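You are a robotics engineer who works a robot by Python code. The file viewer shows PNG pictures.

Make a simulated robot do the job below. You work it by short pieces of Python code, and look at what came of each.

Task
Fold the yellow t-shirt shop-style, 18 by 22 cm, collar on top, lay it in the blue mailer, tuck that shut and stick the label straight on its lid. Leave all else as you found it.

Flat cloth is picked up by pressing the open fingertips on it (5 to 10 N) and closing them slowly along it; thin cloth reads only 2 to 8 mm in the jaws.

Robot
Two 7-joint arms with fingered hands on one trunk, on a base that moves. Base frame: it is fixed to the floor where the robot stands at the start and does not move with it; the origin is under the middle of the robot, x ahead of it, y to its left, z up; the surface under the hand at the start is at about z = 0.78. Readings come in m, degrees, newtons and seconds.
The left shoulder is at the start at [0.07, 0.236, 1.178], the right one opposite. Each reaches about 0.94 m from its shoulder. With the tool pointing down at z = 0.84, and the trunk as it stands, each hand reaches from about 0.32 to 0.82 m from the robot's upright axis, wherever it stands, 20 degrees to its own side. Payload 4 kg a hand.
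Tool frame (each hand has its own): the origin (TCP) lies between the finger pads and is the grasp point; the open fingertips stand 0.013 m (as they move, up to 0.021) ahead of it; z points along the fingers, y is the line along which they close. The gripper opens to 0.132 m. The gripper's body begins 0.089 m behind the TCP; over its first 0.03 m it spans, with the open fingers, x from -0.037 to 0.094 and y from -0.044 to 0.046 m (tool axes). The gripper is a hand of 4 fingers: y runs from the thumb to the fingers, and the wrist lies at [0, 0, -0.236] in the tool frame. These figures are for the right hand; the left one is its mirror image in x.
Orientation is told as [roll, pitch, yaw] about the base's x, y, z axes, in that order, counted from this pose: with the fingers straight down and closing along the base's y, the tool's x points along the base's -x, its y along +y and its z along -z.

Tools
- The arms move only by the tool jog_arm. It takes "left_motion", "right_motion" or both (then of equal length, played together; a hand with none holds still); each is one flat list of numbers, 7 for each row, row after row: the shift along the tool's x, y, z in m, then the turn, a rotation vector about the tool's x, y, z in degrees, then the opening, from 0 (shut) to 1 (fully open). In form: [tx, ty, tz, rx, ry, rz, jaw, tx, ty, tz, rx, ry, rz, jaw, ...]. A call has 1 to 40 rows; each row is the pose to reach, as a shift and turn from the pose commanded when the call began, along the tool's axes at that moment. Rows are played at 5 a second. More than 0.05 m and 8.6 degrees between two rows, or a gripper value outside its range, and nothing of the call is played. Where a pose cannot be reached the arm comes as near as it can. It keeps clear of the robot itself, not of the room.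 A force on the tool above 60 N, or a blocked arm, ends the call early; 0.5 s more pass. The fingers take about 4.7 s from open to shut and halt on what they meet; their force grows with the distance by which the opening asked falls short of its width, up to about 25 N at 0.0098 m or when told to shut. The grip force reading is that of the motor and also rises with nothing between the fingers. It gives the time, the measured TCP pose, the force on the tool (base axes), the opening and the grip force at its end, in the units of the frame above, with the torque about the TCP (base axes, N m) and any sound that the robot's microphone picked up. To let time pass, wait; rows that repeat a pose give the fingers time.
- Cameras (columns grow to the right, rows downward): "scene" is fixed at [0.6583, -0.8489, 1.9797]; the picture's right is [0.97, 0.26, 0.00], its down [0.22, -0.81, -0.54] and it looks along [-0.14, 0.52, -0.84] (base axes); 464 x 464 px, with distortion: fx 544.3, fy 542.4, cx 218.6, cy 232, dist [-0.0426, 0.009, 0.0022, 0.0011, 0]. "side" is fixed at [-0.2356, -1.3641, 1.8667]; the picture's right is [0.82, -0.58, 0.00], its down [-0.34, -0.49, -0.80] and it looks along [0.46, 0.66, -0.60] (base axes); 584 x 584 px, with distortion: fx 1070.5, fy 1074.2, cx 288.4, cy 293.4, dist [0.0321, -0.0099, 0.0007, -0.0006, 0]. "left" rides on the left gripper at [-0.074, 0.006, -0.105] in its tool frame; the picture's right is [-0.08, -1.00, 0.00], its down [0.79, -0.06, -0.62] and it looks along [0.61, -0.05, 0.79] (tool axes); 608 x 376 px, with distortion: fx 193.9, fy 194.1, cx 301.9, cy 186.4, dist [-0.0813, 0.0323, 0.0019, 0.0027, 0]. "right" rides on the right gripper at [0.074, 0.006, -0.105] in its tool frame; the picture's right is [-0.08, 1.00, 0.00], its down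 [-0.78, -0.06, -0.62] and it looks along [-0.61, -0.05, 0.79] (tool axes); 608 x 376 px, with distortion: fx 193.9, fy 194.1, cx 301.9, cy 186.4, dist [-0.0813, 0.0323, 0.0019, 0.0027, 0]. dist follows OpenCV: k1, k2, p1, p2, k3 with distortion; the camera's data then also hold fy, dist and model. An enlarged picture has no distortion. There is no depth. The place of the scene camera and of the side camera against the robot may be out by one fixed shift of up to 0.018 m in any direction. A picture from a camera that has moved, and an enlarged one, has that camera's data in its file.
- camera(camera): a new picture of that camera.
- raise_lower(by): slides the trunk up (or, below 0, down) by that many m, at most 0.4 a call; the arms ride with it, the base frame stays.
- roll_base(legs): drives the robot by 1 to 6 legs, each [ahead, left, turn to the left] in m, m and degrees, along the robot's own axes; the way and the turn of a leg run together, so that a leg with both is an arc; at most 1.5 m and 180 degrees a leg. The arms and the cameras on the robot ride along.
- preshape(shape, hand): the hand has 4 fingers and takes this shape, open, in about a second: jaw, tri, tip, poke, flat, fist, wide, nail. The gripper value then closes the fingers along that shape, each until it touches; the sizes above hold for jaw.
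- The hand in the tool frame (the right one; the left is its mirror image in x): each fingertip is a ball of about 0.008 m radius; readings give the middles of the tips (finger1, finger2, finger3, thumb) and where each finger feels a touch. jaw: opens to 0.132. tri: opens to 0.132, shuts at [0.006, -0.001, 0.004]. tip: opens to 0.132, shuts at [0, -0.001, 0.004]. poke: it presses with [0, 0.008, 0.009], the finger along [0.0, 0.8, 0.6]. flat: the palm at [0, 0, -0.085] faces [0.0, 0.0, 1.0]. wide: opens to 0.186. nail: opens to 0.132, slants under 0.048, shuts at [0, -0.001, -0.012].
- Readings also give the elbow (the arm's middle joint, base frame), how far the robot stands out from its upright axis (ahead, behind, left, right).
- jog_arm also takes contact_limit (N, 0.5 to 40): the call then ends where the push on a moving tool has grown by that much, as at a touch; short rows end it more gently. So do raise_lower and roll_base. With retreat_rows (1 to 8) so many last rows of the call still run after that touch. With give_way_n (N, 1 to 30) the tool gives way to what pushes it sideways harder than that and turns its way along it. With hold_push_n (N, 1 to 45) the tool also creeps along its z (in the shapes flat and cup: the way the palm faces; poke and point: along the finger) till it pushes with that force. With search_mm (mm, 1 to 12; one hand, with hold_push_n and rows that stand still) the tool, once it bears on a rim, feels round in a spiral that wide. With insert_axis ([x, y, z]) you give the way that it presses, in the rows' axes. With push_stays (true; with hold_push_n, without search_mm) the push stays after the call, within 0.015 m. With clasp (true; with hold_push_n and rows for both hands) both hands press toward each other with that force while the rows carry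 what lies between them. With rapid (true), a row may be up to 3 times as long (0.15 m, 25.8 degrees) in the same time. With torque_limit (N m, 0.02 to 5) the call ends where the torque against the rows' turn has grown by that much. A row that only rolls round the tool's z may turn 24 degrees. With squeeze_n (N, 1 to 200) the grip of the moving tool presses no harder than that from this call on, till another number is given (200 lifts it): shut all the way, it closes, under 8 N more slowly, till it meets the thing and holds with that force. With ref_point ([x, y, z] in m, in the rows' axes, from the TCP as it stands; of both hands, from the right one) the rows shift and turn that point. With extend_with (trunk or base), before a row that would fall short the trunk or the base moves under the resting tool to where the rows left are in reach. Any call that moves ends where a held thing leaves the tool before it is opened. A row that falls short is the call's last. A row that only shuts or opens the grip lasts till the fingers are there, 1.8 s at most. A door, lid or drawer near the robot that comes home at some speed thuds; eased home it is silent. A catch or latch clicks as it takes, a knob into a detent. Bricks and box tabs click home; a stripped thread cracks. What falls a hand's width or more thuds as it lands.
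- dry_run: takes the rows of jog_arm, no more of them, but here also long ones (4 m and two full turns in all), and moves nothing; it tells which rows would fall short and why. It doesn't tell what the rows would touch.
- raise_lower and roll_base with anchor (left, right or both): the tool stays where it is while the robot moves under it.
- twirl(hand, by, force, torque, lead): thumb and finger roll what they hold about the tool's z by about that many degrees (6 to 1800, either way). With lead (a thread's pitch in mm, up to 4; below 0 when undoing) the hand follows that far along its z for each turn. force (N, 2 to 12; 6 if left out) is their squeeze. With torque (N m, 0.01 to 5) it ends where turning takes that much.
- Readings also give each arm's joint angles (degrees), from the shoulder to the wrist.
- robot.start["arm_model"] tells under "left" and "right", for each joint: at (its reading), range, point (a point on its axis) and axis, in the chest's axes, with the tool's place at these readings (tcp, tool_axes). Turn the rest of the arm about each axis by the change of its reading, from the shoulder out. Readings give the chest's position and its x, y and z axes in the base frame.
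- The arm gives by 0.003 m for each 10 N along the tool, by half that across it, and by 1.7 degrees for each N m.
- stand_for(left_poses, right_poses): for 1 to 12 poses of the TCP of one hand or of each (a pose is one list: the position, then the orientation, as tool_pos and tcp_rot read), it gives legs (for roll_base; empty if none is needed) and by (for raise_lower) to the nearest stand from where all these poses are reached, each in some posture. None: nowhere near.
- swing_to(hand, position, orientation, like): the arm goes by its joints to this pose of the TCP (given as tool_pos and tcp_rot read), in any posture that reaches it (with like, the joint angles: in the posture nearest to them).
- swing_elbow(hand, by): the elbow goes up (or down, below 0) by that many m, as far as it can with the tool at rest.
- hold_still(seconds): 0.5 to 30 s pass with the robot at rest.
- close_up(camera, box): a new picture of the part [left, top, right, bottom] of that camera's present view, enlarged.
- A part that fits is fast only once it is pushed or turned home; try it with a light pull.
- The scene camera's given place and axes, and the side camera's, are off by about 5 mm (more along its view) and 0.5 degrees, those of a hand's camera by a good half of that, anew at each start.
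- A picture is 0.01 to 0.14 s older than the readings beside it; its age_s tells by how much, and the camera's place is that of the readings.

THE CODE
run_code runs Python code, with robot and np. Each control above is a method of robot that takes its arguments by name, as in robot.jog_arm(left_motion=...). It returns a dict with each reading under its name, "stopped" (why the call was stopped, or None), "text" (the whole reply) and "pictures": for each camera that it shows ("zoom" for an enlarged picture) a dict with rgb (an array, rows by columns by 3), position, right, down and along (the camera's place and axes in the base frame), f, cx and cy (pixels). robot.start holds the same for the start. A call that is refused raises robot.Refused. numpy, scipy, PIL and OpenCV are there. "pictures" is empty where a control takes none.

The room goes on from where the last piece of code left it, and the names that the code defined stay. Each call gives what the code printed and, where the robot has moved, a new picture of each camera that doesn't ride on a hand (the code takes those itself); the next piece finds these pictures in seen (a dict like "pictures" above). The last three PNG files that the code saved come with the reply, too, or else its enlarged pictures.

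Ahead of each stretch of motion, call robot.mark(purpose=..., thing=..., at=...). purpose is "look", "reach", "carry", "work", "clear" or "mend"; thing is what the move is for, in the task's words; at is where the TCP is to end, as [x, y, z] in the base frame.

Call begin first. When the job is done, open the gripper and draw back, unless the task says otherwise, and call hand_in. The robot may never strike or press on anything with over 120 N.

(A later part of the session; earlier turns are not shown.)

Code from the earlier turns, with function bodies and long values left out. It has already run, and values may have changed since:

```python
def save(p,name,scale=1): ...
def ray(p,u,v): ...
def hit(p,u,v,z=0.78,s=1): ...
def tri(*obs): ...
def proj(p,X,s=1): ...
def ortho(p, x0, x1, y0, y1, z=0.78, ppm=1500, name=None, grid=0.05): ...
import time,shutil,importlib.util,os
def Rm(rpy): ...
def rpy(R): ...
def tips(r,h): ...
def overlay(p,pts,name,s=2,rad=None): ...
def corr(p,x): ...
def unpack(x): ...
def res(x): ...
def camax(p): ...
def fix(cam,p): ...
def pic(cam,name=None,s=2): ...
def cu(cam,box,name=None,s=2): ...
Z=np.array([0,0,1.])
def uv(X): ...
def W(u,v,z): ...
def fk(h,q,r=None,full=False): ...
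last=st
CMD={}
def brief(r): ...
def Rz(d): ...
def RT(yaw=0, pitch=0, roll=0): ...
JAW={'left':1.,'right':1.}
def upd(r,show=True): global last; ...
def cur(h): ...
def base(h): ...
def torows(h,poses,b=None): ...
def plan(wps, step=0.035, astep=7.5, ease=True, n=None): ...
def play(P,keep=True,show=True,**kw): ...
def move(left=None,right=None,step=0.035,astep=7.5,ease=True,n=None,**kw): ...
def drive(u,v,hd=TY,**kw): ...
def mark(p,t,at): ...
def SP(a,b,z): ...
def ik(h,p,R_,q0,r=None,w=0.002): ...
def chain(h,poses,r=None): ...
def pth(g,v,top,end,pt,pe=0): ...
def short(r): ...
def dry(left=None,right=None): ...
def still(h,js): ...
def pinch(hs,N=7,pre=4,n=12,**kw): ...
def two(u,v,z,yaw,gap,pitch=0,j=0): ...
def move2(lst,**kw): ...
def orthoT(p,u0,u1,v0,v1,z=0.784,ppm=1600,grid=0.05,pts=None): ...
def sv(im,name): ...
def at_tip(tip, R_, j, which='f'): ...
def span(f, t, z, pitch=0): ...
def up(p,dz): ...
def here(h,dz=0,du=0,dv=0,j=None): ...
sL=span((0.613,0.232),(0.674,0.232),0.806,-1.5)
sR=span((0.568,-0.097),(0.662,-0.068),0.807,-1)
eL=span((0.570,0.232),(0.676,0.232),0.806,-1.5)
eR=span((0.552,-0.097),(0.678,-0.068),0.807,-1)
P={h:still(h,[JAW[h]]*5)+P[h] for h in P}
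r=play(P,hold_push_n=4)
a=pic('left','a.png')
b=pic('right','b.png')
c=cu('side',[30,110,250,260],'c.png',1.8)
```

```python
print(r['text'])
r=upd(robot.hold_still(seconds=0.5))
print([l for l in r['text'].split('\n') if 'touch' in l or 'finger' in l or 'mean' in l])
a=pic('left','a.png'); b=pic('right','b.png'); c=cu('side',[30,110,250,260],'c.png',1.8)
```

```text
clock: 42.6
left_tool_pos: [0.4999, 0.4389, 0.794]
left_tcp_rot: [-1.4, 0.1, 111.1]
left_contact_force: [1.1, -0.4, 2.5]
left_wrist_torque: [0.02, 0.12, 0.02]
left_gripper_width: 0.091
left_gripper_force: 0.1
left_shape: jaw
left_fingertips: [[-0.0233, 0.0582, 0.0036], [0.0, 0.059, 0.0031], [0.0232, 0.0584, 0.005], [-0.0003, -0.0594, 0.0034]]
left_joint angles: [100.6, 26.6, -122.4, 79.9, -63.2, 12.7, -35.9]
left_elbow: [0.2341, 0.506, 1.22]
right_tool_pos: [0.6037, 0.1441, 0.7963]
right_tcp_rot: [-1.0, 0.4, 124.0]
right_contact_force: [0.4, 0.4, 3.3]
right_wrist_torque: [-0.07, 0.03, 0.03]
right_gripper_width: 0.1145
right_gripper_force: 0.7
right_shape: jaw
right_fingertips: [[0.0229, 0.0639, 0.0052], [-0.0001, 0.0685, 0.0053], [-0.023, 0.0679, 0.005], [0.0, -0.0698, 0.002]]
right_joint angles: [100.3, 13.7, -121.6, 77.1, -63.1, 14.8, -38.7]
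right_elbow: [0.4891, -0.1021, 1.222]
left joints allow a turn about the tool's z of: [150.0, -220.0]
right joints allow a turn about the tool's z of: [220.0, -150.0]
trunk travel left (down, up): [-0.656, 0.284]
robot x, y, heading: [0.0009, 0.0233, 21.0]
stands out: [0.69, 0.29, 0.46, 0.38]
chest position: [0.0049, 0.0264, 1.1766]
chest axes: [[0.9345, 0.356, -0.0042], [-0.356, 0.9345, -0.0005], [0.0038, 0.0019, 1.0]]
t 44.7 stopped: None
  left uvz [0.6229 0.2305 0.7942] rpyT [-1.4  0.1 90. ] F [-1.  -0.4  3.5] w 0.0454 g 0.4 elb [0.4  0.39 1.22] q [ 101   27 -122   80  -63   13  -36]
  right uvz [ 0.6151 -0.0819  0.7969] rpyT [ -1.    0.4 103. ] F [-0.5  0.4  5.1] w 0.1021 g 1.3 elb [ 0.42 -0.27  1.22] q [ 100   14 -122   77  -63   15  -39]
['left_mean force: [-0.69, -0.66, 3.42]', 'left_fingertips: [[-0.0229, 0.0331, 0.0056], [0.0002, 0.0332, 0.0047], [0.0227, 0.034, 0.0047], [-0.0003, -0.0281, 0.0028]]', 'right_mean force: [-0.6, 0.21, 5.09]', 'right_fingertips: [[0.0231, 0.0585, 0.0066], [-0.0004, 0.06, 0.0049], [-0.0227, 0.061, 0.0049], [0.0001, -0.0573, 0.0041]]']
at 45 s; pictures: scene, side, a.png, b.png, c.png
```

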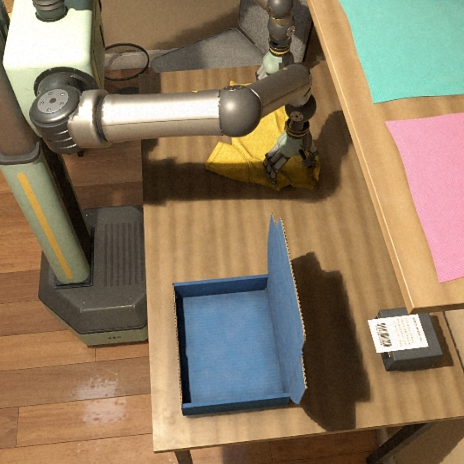

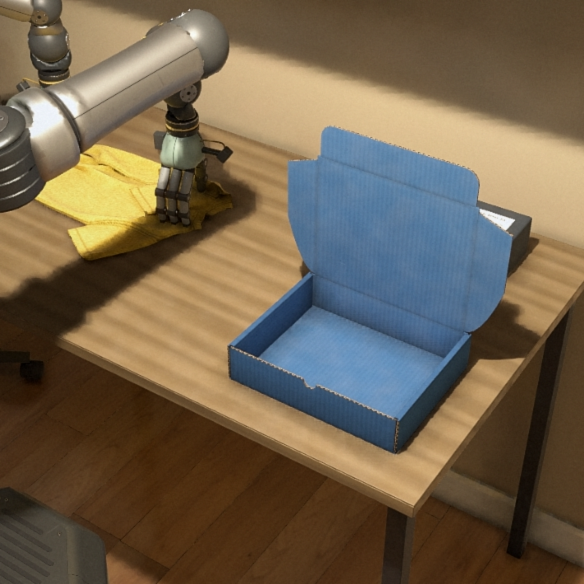

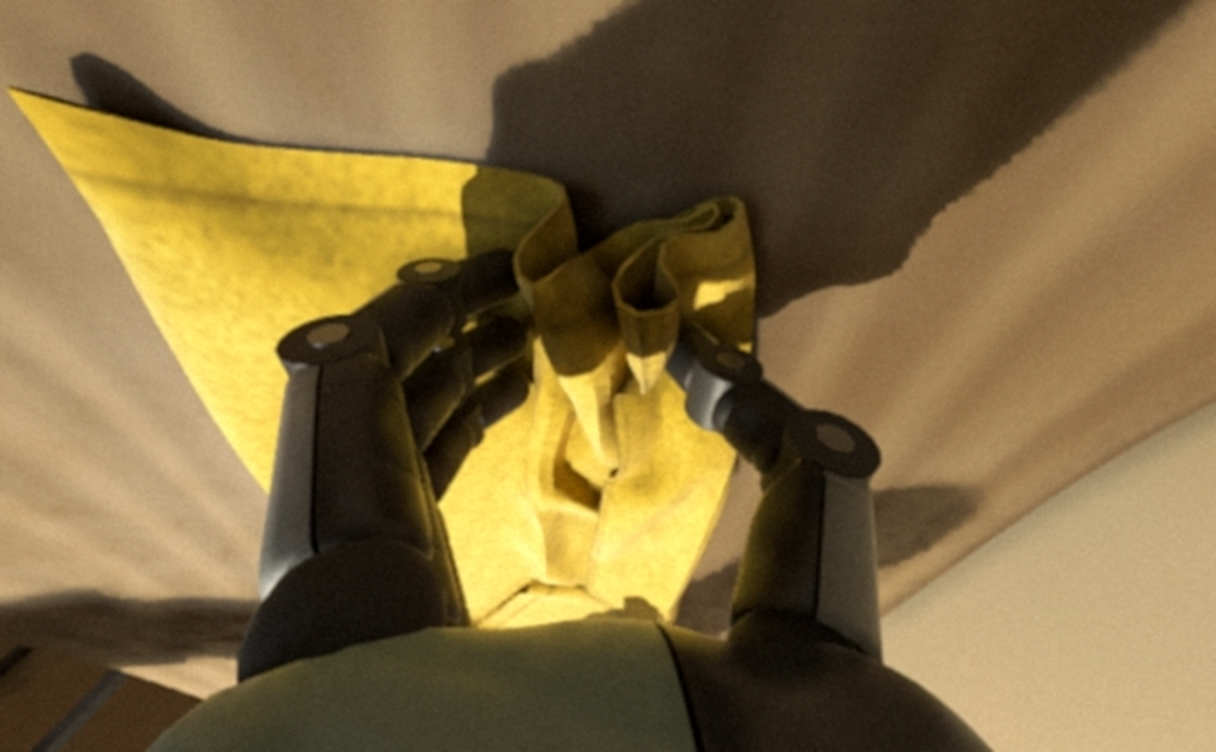

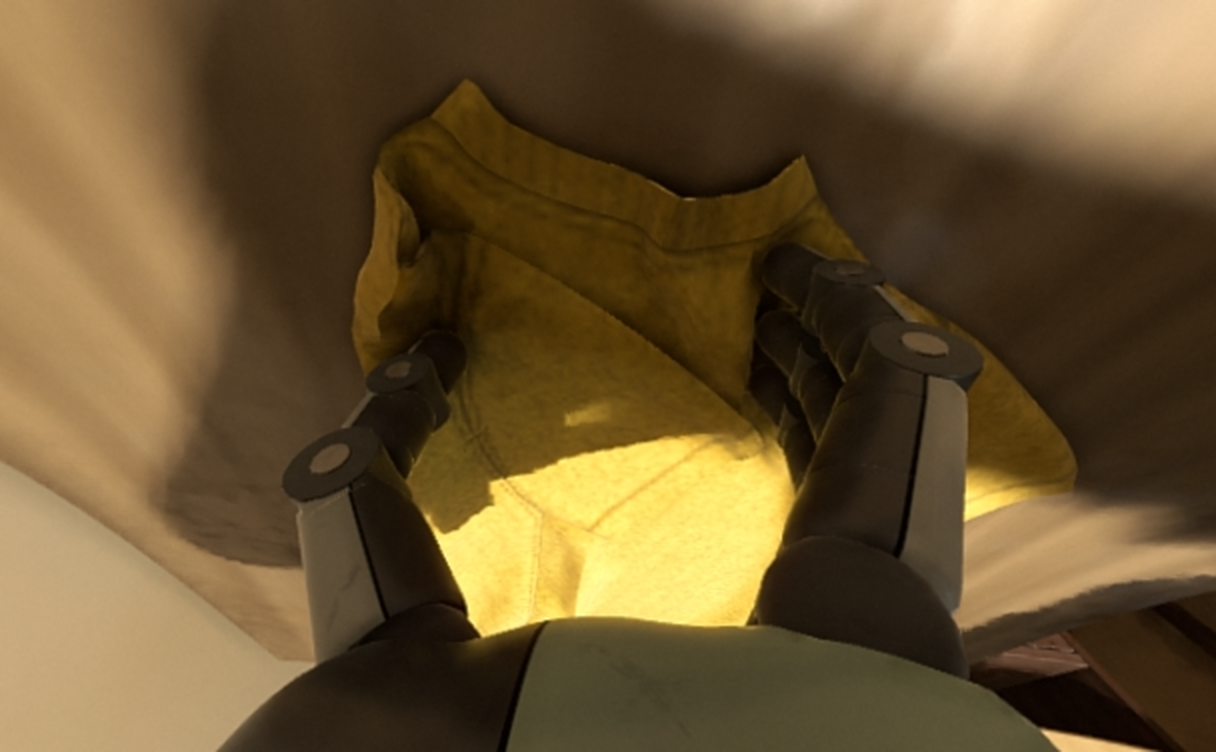

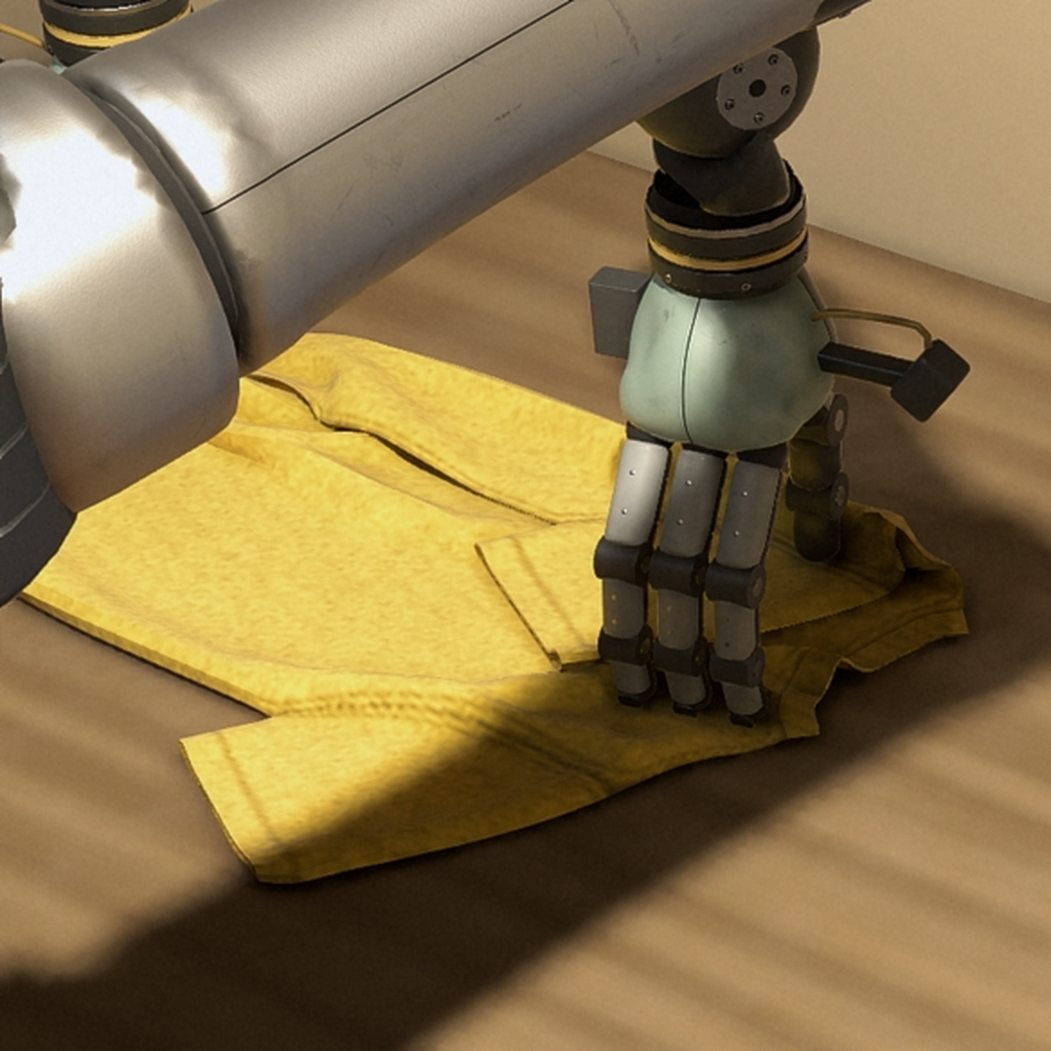

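```python
CMD.clear(); JAW.update(left=0.35,right=0.78)
P={}
p,R_=cur('left'); P['left']=[(p+W(-0.008*(i+1)/8,0,0.0005),R_,0.35+0.30*(i+1)/8) for i in range(8)]
P['left']+=[(p+W(-0.008,0,dz),R_,0.66) for dz in (0.006,0.018,0.035,0.048)]
p,R_=cur('right'); P['right']=[(p+W(0,0,0.0008),R_,0.78+0.13*(i+1)/8) for i in range(8)]
P['right']+=[(p+W(0,0,dz),R_,0.92) for dz in (0.006,0.018,0.035,0.048)]
r=play(P)
print([l for l in r['text'].split('\n') if 'touch' in l or 'finger' in l or 'mean' in l])
time.sleep(0.8)
a=pic('left','a.png'); b=pic('right','b.png'); c=cu('side',[30,110,250,260],'c.png',1.8)
```

```text
t 48.8 stopped: None
  left uvz [0.615  0.2309 0.8408] rpyT [-1.5  0.1 90. ] F [-0.4 -0.   0. ] w 0.0864 g 0.1 elb [0.39 0.4  1.25] q [ 105   29 -120   85  -68   14  -35]
  right uvz [ 0.6151 -0.083   0.843 ] rpyT [ -1.1   0.4 103.1] F [ 0.   0.1 -0.1] w 0.1212 g 0.1 elb [ 0.41 -0.28  1.25] q [ 105   15 -120   80  -67   17  -38]
['left_fingertips: [[-0.0229, 0.0523, 0.0043], [-0.0002, 0.051, 0.0054], [0.0233, 0.0521, 0.0055], [-0.001, -0.0529, 0.0035]]', 'right_fingertips: [[0.0231, 0.069, 0.0054], [-0.0002, 0.068, 0.0059], [-0.0228, 0.0695, 0.0062], [-0.0002, -0.0706, 0.0035]]']
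at 49 s; pictures: scene, side, a.png, b.png, c.png
```

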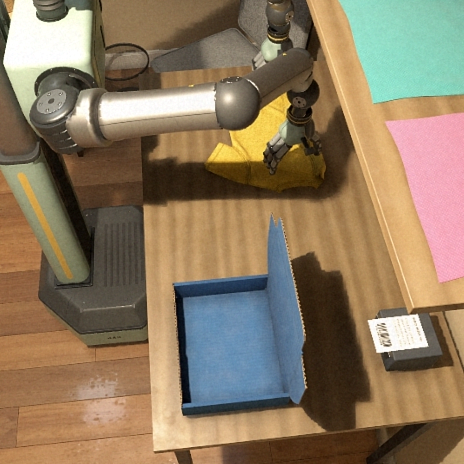

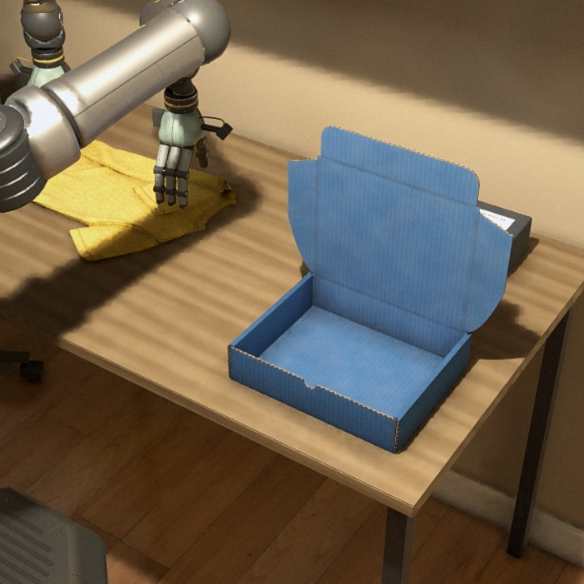

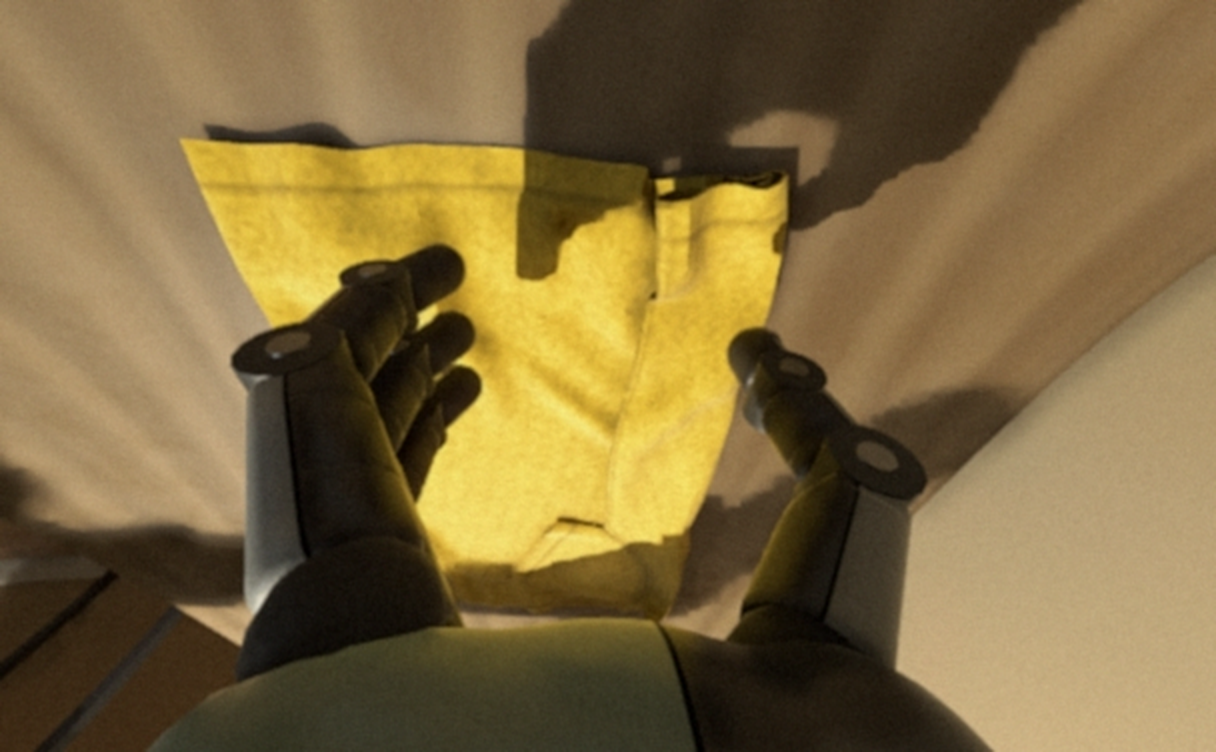

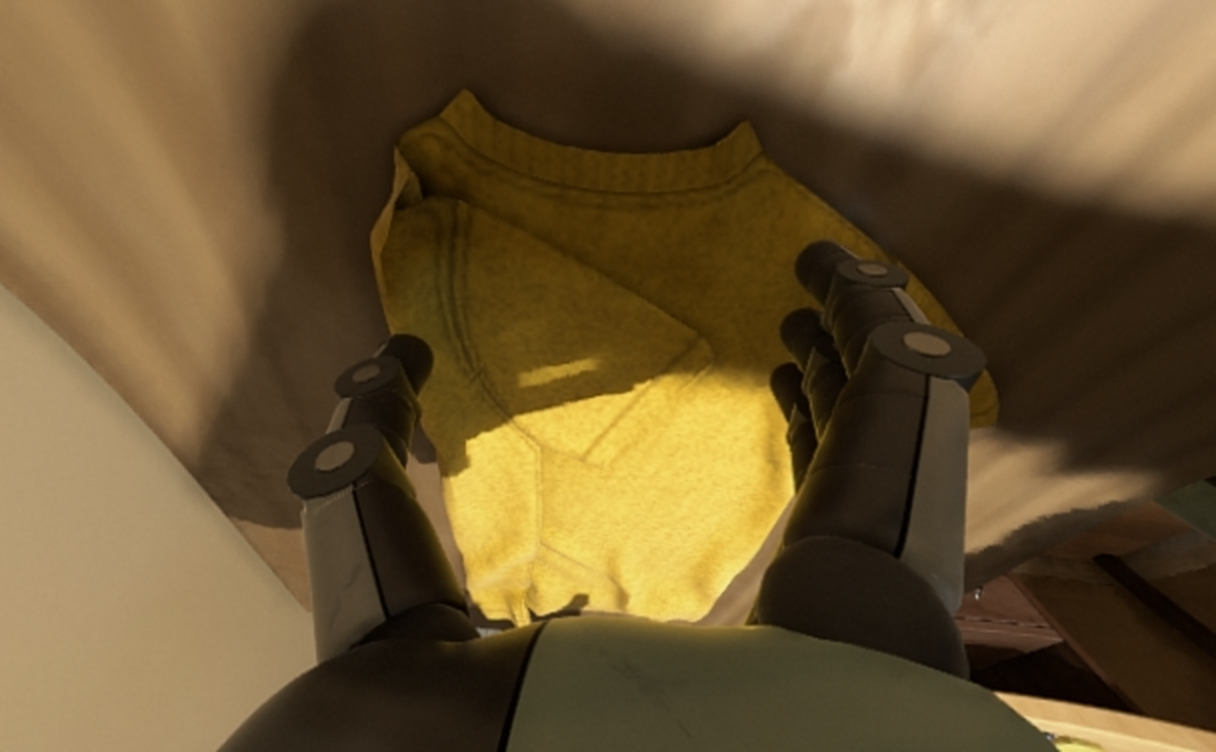

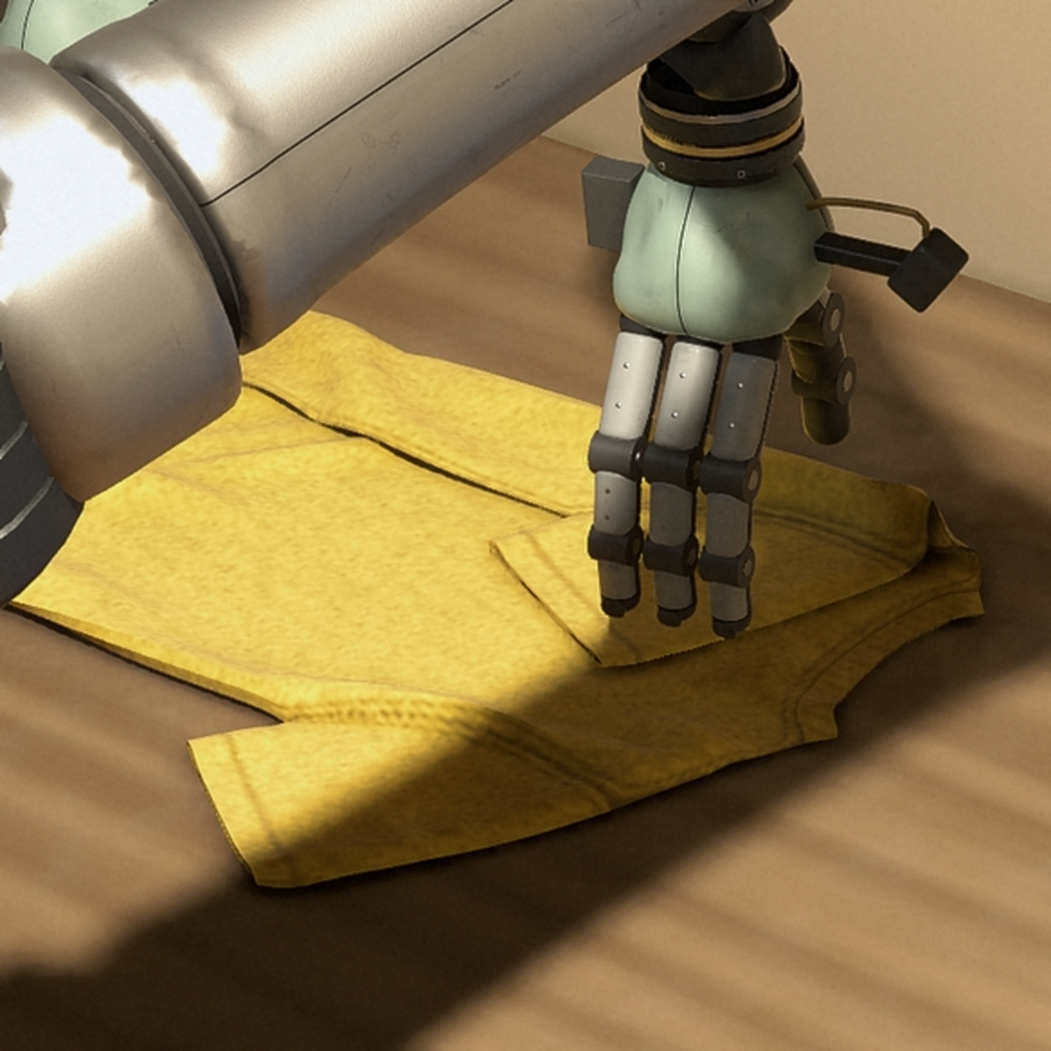

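```python
d=cu('scene',[195,60,345,210])
sv(np.vstack([orthoT(d,0.36,0.76,-0.2,0.34),np.hstack([orthoT(a,0.36,0.76,0.06,0.34),orthoT(b,0.36,0.76,-0.2,0.06)])]),'b.png')
e1=cu('left',[290,60,430,150],'a.png',1.8)
```

```text
at 49 s; pictures: b.png, a.png
```

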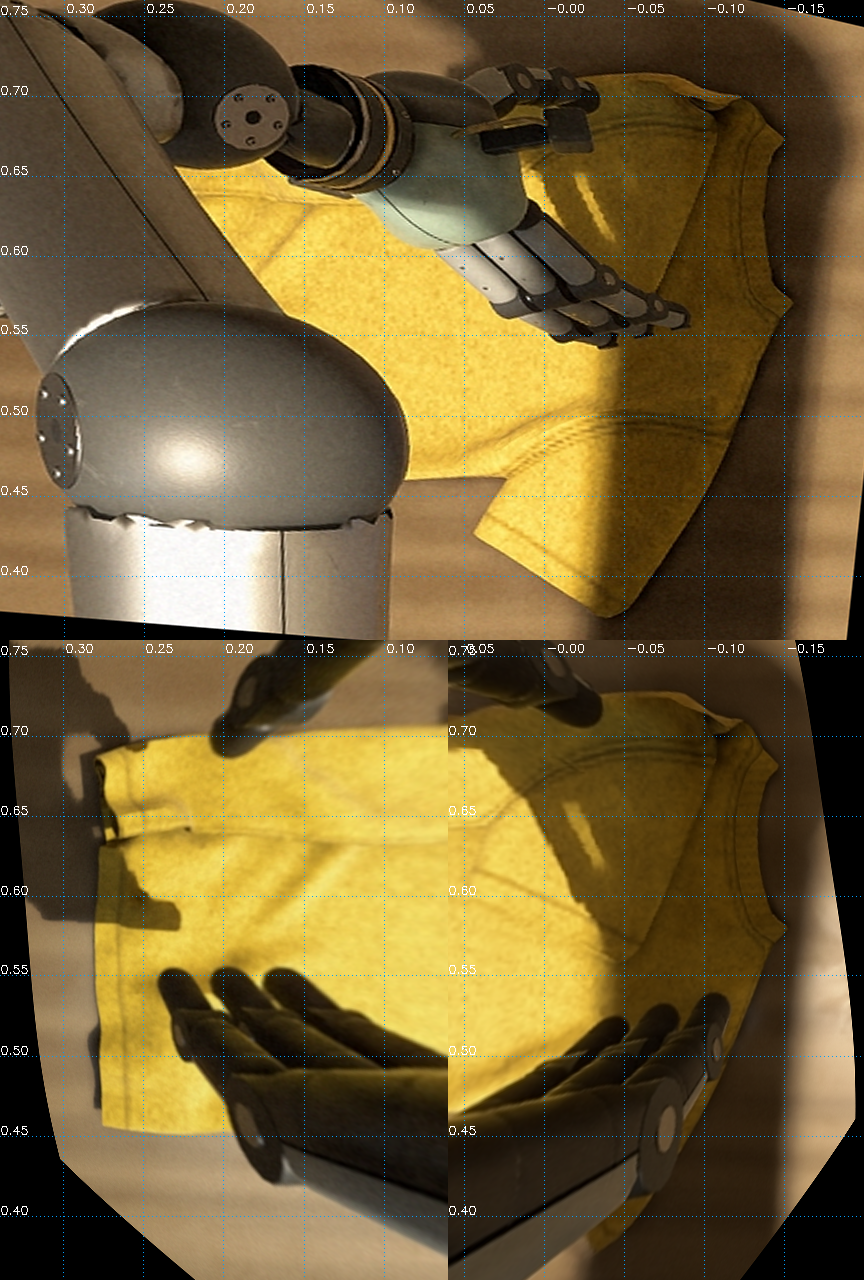

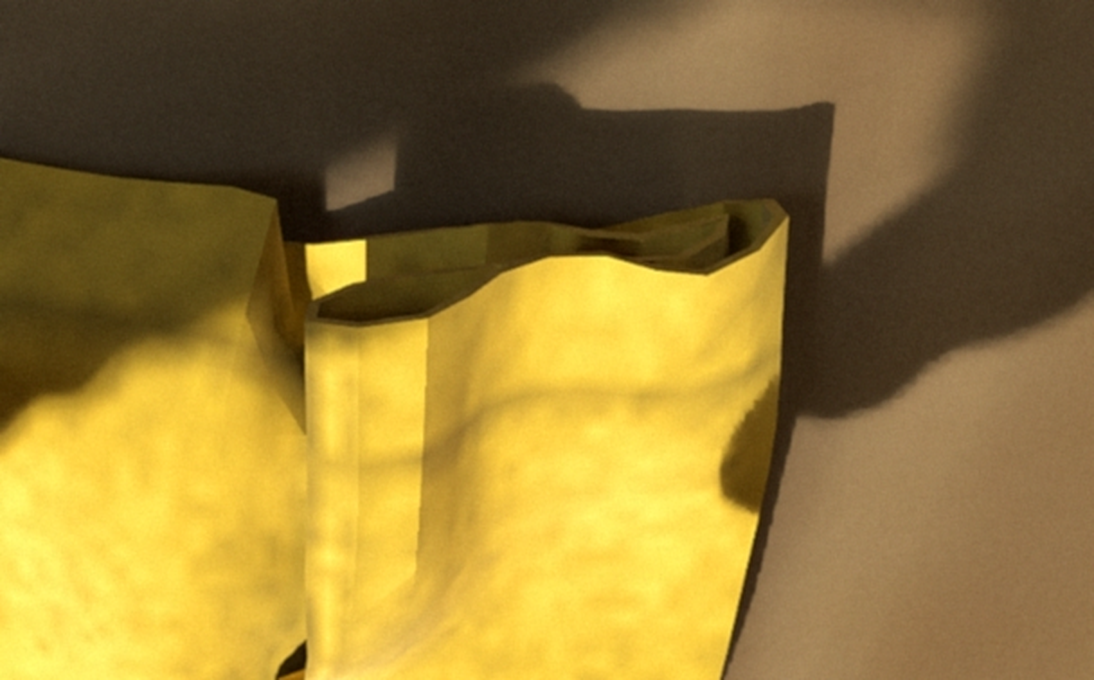

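```python
gL=span((0.448,0.245),(0.489,0.245),0.800); gR=span((0.388,-0.034),(0.432,-0.034),0.802)
print(gL[2],gR[2])
mark('reach','yellow t-shirt',gR[0])
r=move([up(gL,0.035)],[up(gR,0.035)],step=0.03)
a=pic('left','a.png'); b=pic('right','c.png'); d=cu('scene',[195,60,345,210]); c=cu('side',[0,100,260,290])
sv(np.vstack([orthoT(d,0.36,0.76,-0.2,0.34),orthoT(c,0.36,0.76,-0.2,0.34),np.hstack([orthoT(a,0.36,0.76,0.06,0.34,pts=tips(last,'left')),orthoT(b,0.36,0.76,-0.2,0.06,pts=tips(last,'right'))])]),'b.png')
```

```text
0.1742424242424241 0.19696969696969685
t 51.3 stopped: None
  left uvz [0.4681 0.2458 0.8331] rpyT [-0.1 -0.  90.1] F [ 0.   0.  -0.1] w 0.0243 g 0.9 elb [0.34 0.48 1.25] q [ 108   44 -119  118  -70    3  -18]
  right uvz [ 0.4087 -0.0348  0.8351] rpyT [ 0.1  0.  90.1] F [0.  0.1 0.1] w 0.0278 g 3.9 elb [ 0.41 -0.3   1.25] q [ 103   20 -110  121  -70    3    9]
at 51 s; pictures: scene, side, a.png, c.png, b.png
```

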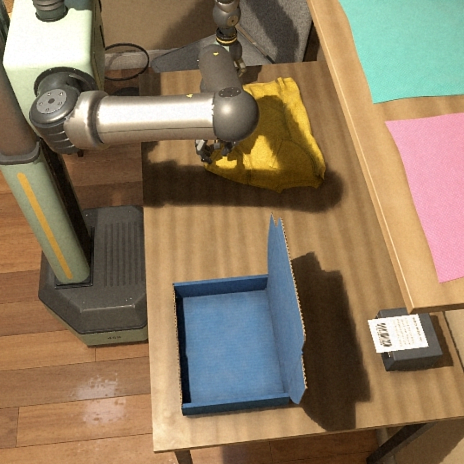

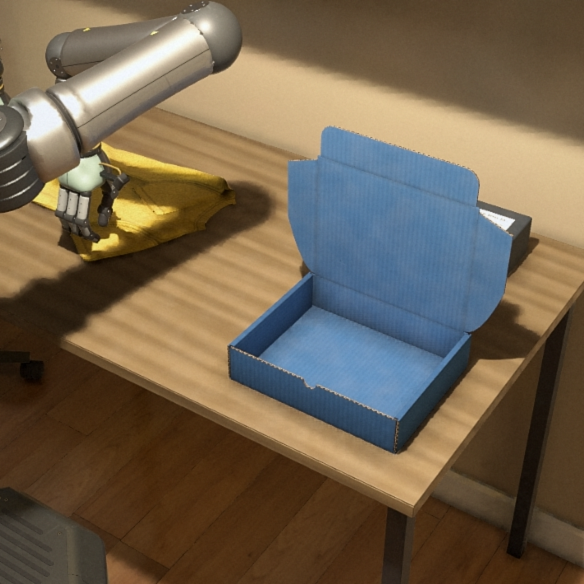

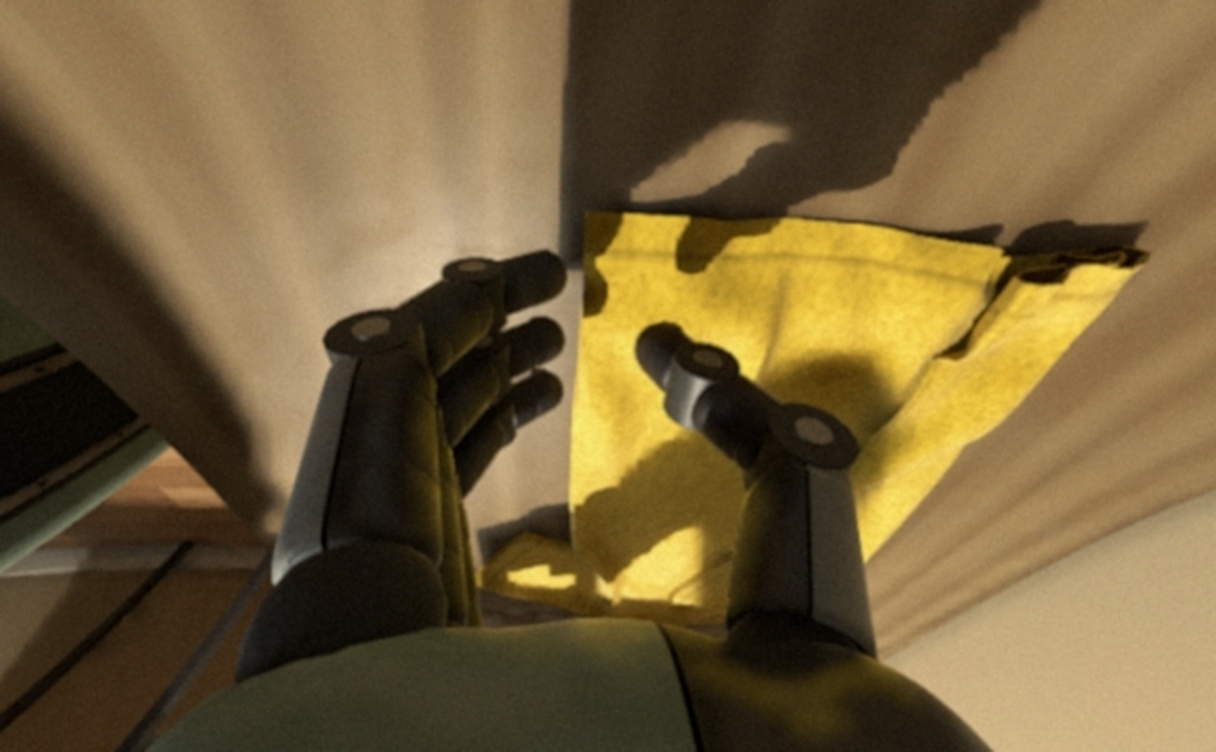

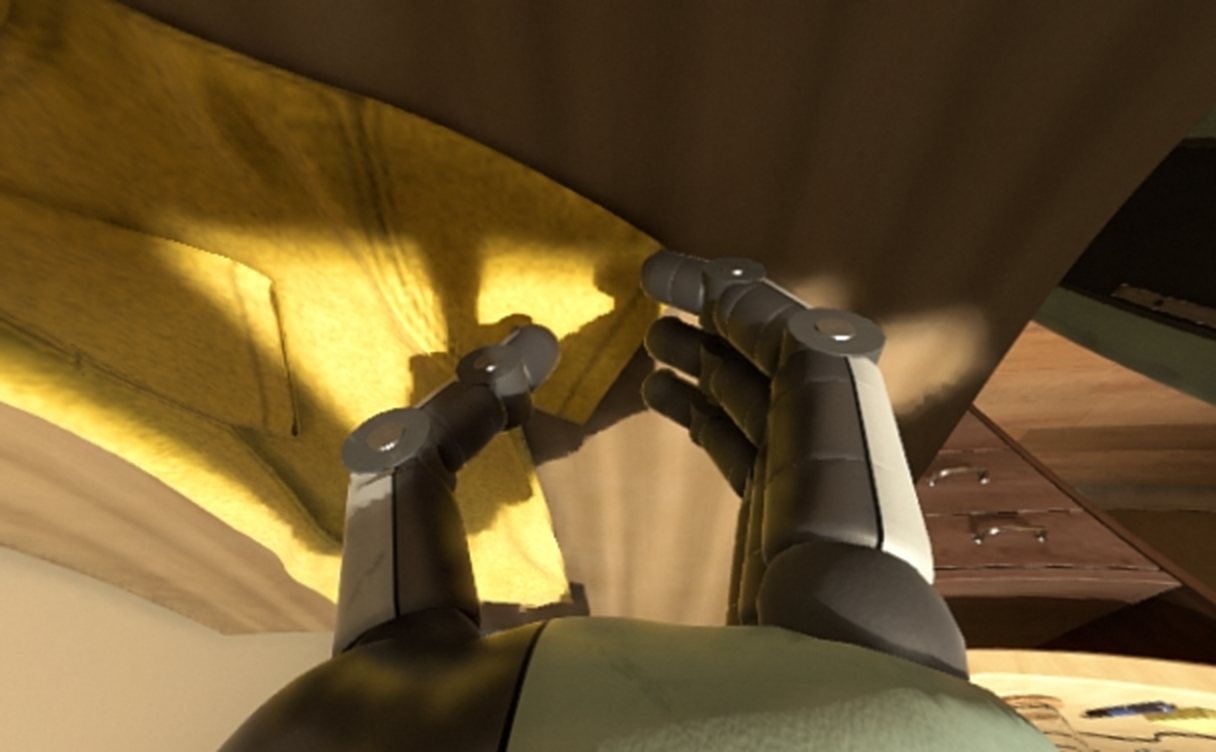

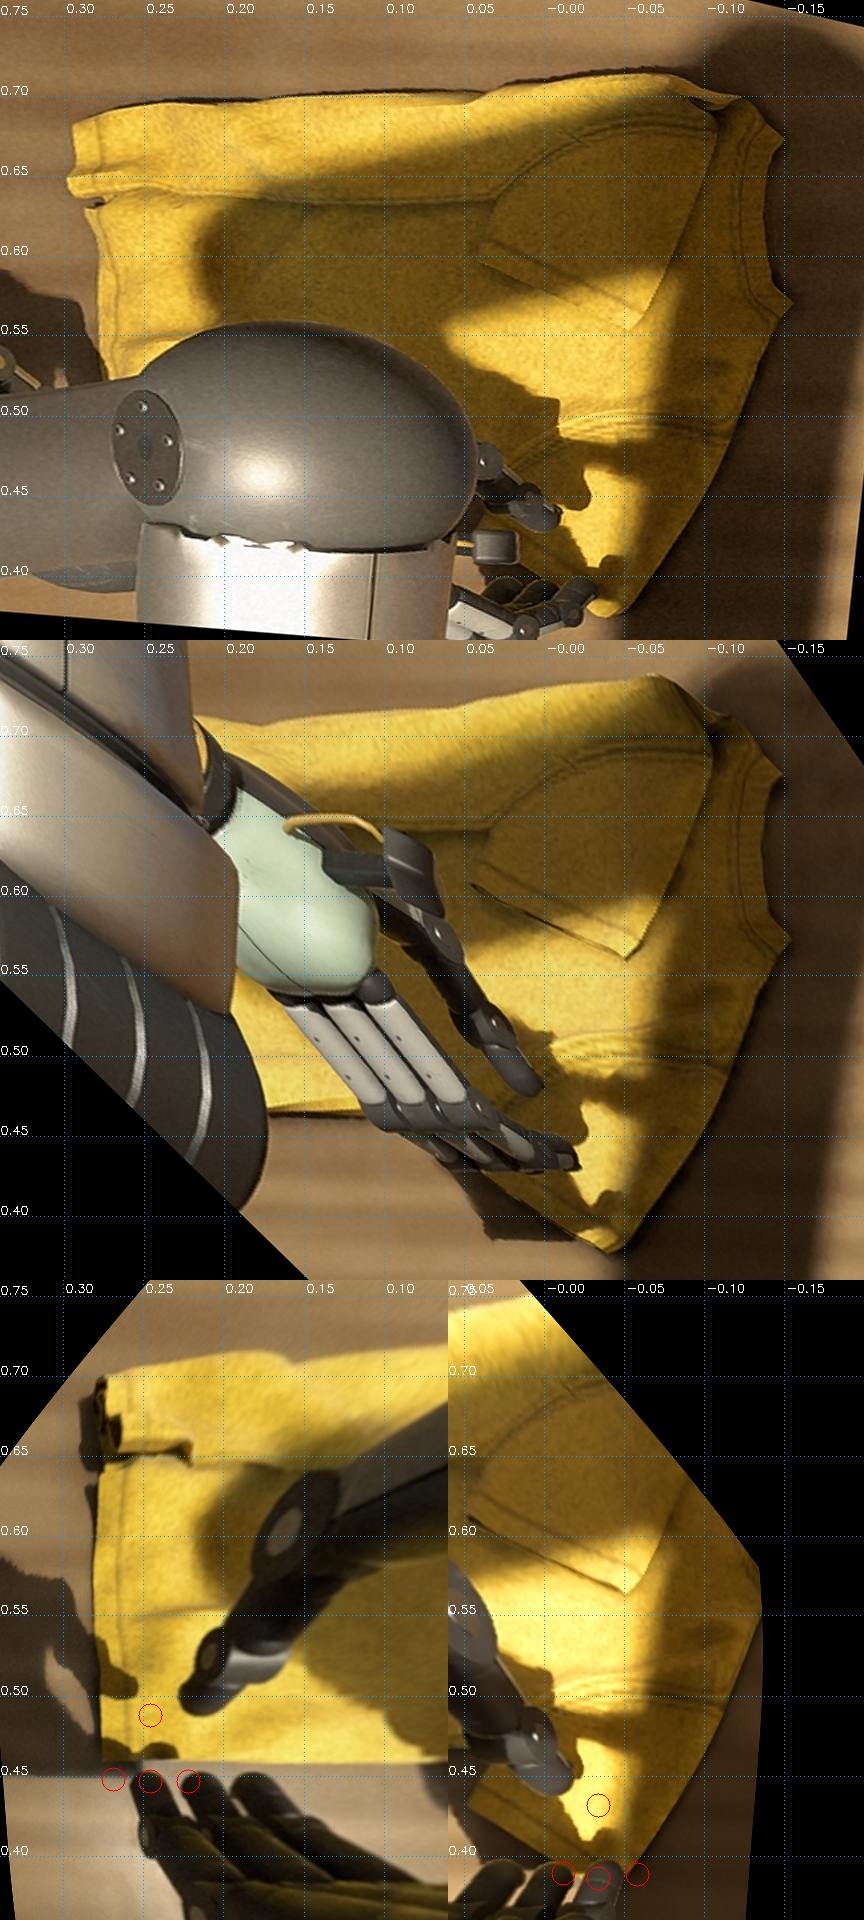

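```python
gL=span((0.452,0.245),(0.493,0.245),0.800); gR=span((0.389,-0.037),(0.433,-0.037),0.802)
r=move([gL],[gR],step=0.014,ease=False)
mark('work','yellow t-shirt',gR[0])
r=pinch(['left','right'],N=7,pre=4,n=6)
a=pic('left','a.png'); b=pic('right','b.png')
print(r['left_fingertips'],r['right_fingertips'])
```

```text
t 53.0 stopped: None
  left uvz [0.472  0.2462 0.7984] rpyT [-0.1 -0.  90.1] F [-0.4 -0.3  0.3] w 0.0235 g 0.0 elb [0.35 0.47 1.23] q [ 105   43 -122  116  -66    0  -20]
  right uvz [ 0.4098 -0.0368  0.8009] rpyT [ 0.1  0.  90.1] F [ 0.1 -0.1  0.1] w 0.0262 g 0.1 elb [ 0.41 -0.3   1.22] q [ 100   19 -113  119  -68   -1    7]
t 57.7 stopped: None
  left uvz [0.4726 0.2456 0.7911] rpyT [-0.2  0.  90.1] F [1.6 1.5 7.6] w 0.0038 g 24.7 elb [0.35 0.47 1.22] q [ 104   43 -122  115  -65    0  -20]
  right uvz [ 0.4112 -0.0366  0.7953] rpyT [ 0.  -0.1 90.1] F [ 1.5 -0.5 10.3] w 0.0 g 24.8 elb [ 0.41 -0.3   1.22] q [  99   19 -113  118  -68   -2    7]
[[-0.0223, -0.0017, 0.0], [-0.0006, 0.0131, 0.0041], [0.0229, -0.0004, 0.0009], [-0.0001, -0.0034, 0.0002]] [[0.0226, -0.0039, -0.0006], [0.0007, 0.0115, 0.0051], [-0.0229, -0.0041, 0.0001], [-0.0003, 0.0006, -0.0014]]
at 58 s; pictures: scene, side, a.png, b.png
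```

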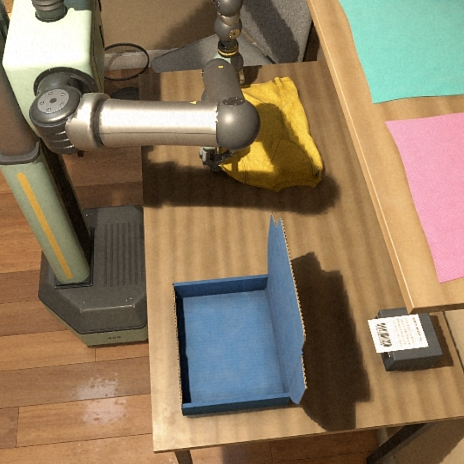

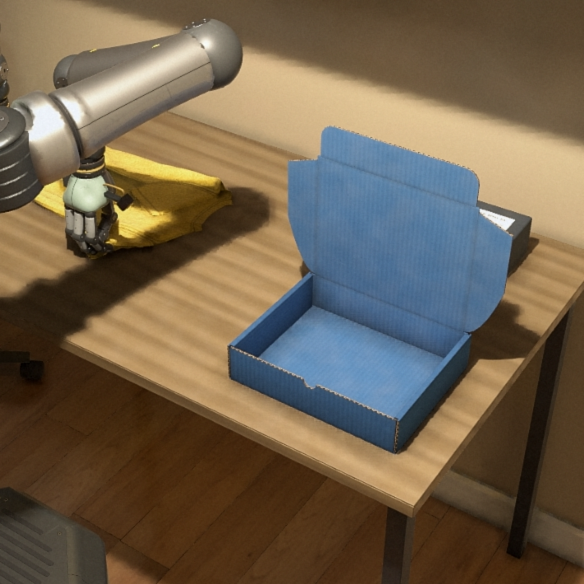

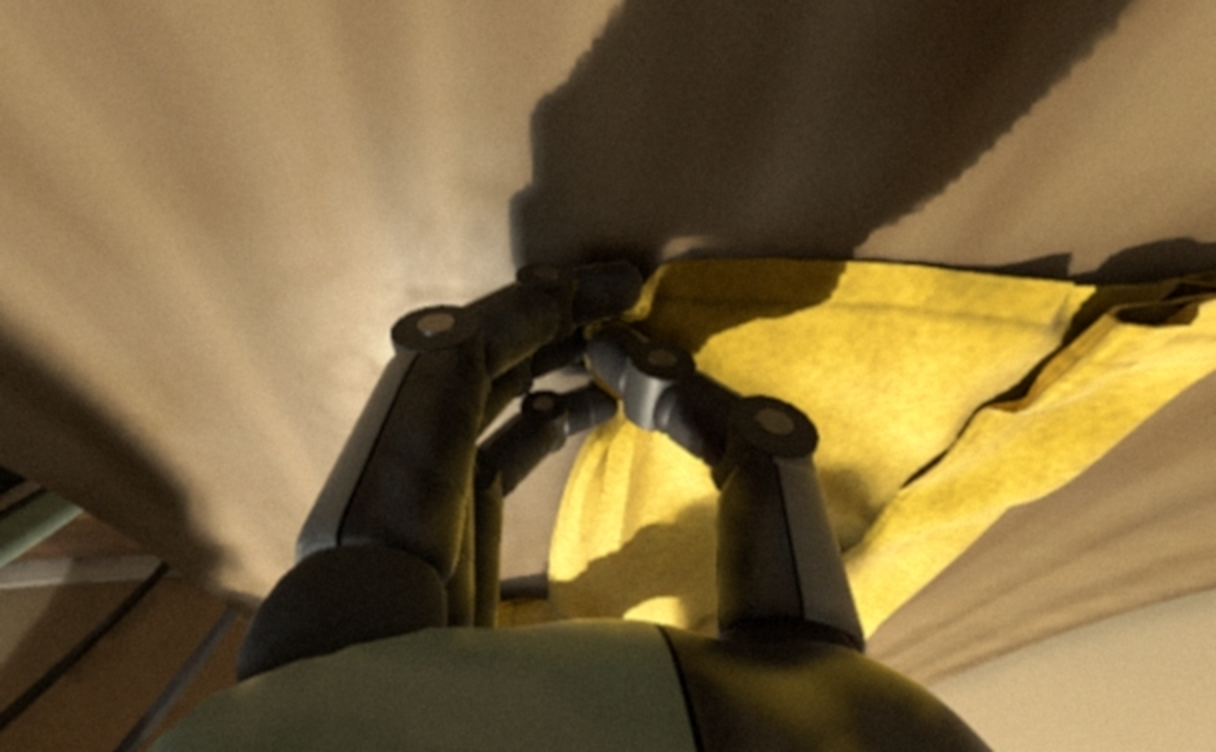

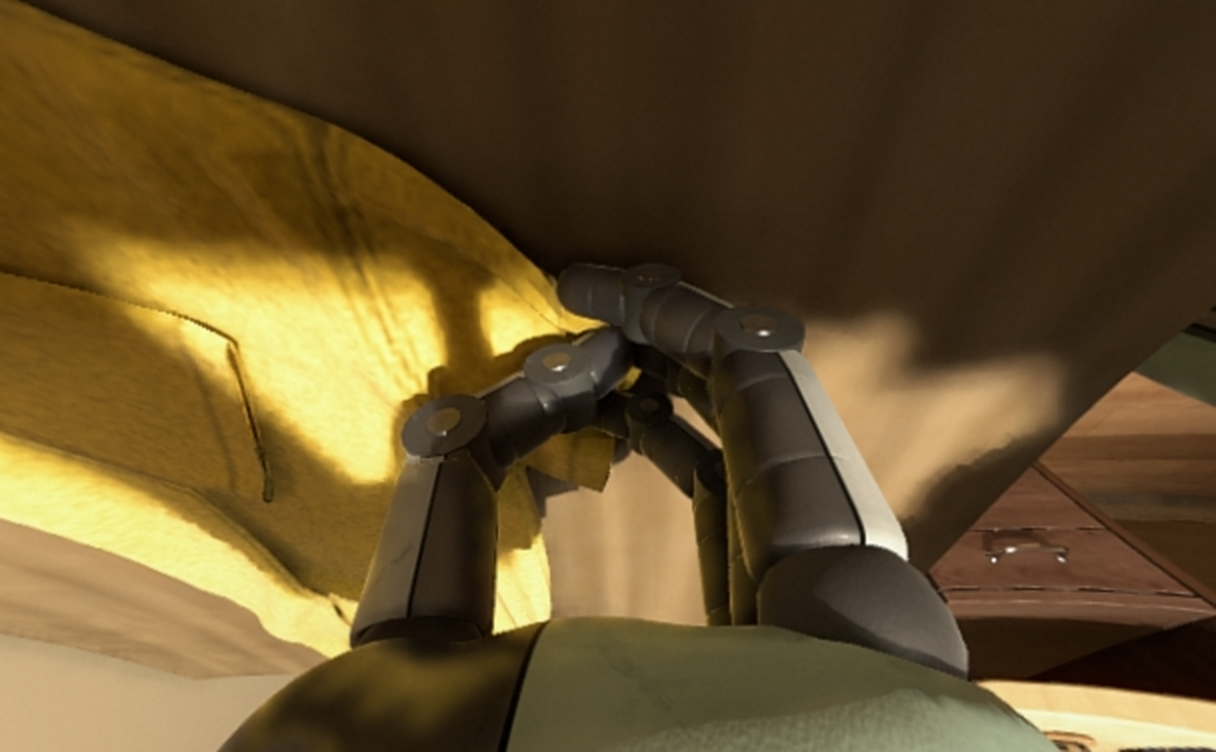

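```python
pL,pR=uv(cur('left')[0]),uv(cur('right')[0])
R9=RT(90)
r=move([(W(0.470,0.2456,0.803),R9,0),(W(0.445,0.2456,0.822),R9,0)],[(W(0.411,-0.0366,0.808),R9,0),(W(0.400,-0.0366,0.835),R9,0)],step=0.012,ease=False)
a=pic('left','a.png'); b=pic('right','b.png'); c=cu('side',[0,120,260,300],'c.png',1.6)
```

```text
t 59.2 stopped: stopped in row 4 (right hand): the held thing left the tool; the commanded pose is now the measured one
  left uvz [0.4499 0.246  0.8174] rpyT [-0.2  0.  90.1] F [-0.1 -0.4 -0.3] w 0.0 g 24.8 elb [0.34 0.48 1.24] q [ 107   45 -120  121  -68    0  -17]
  right uvz [ 0.4021 -0.0369  0.8277] rpyT [ 0.1  0.  90.1] F [-0.1 -0.4  0.2] w 0.0 g 19.7 elb [ 0.41 -0.3   1.24] q [ 103   20 -111  122  -69    2   10]
at 59 s; pictures: scene, side, a.png, b.png, c.png
```

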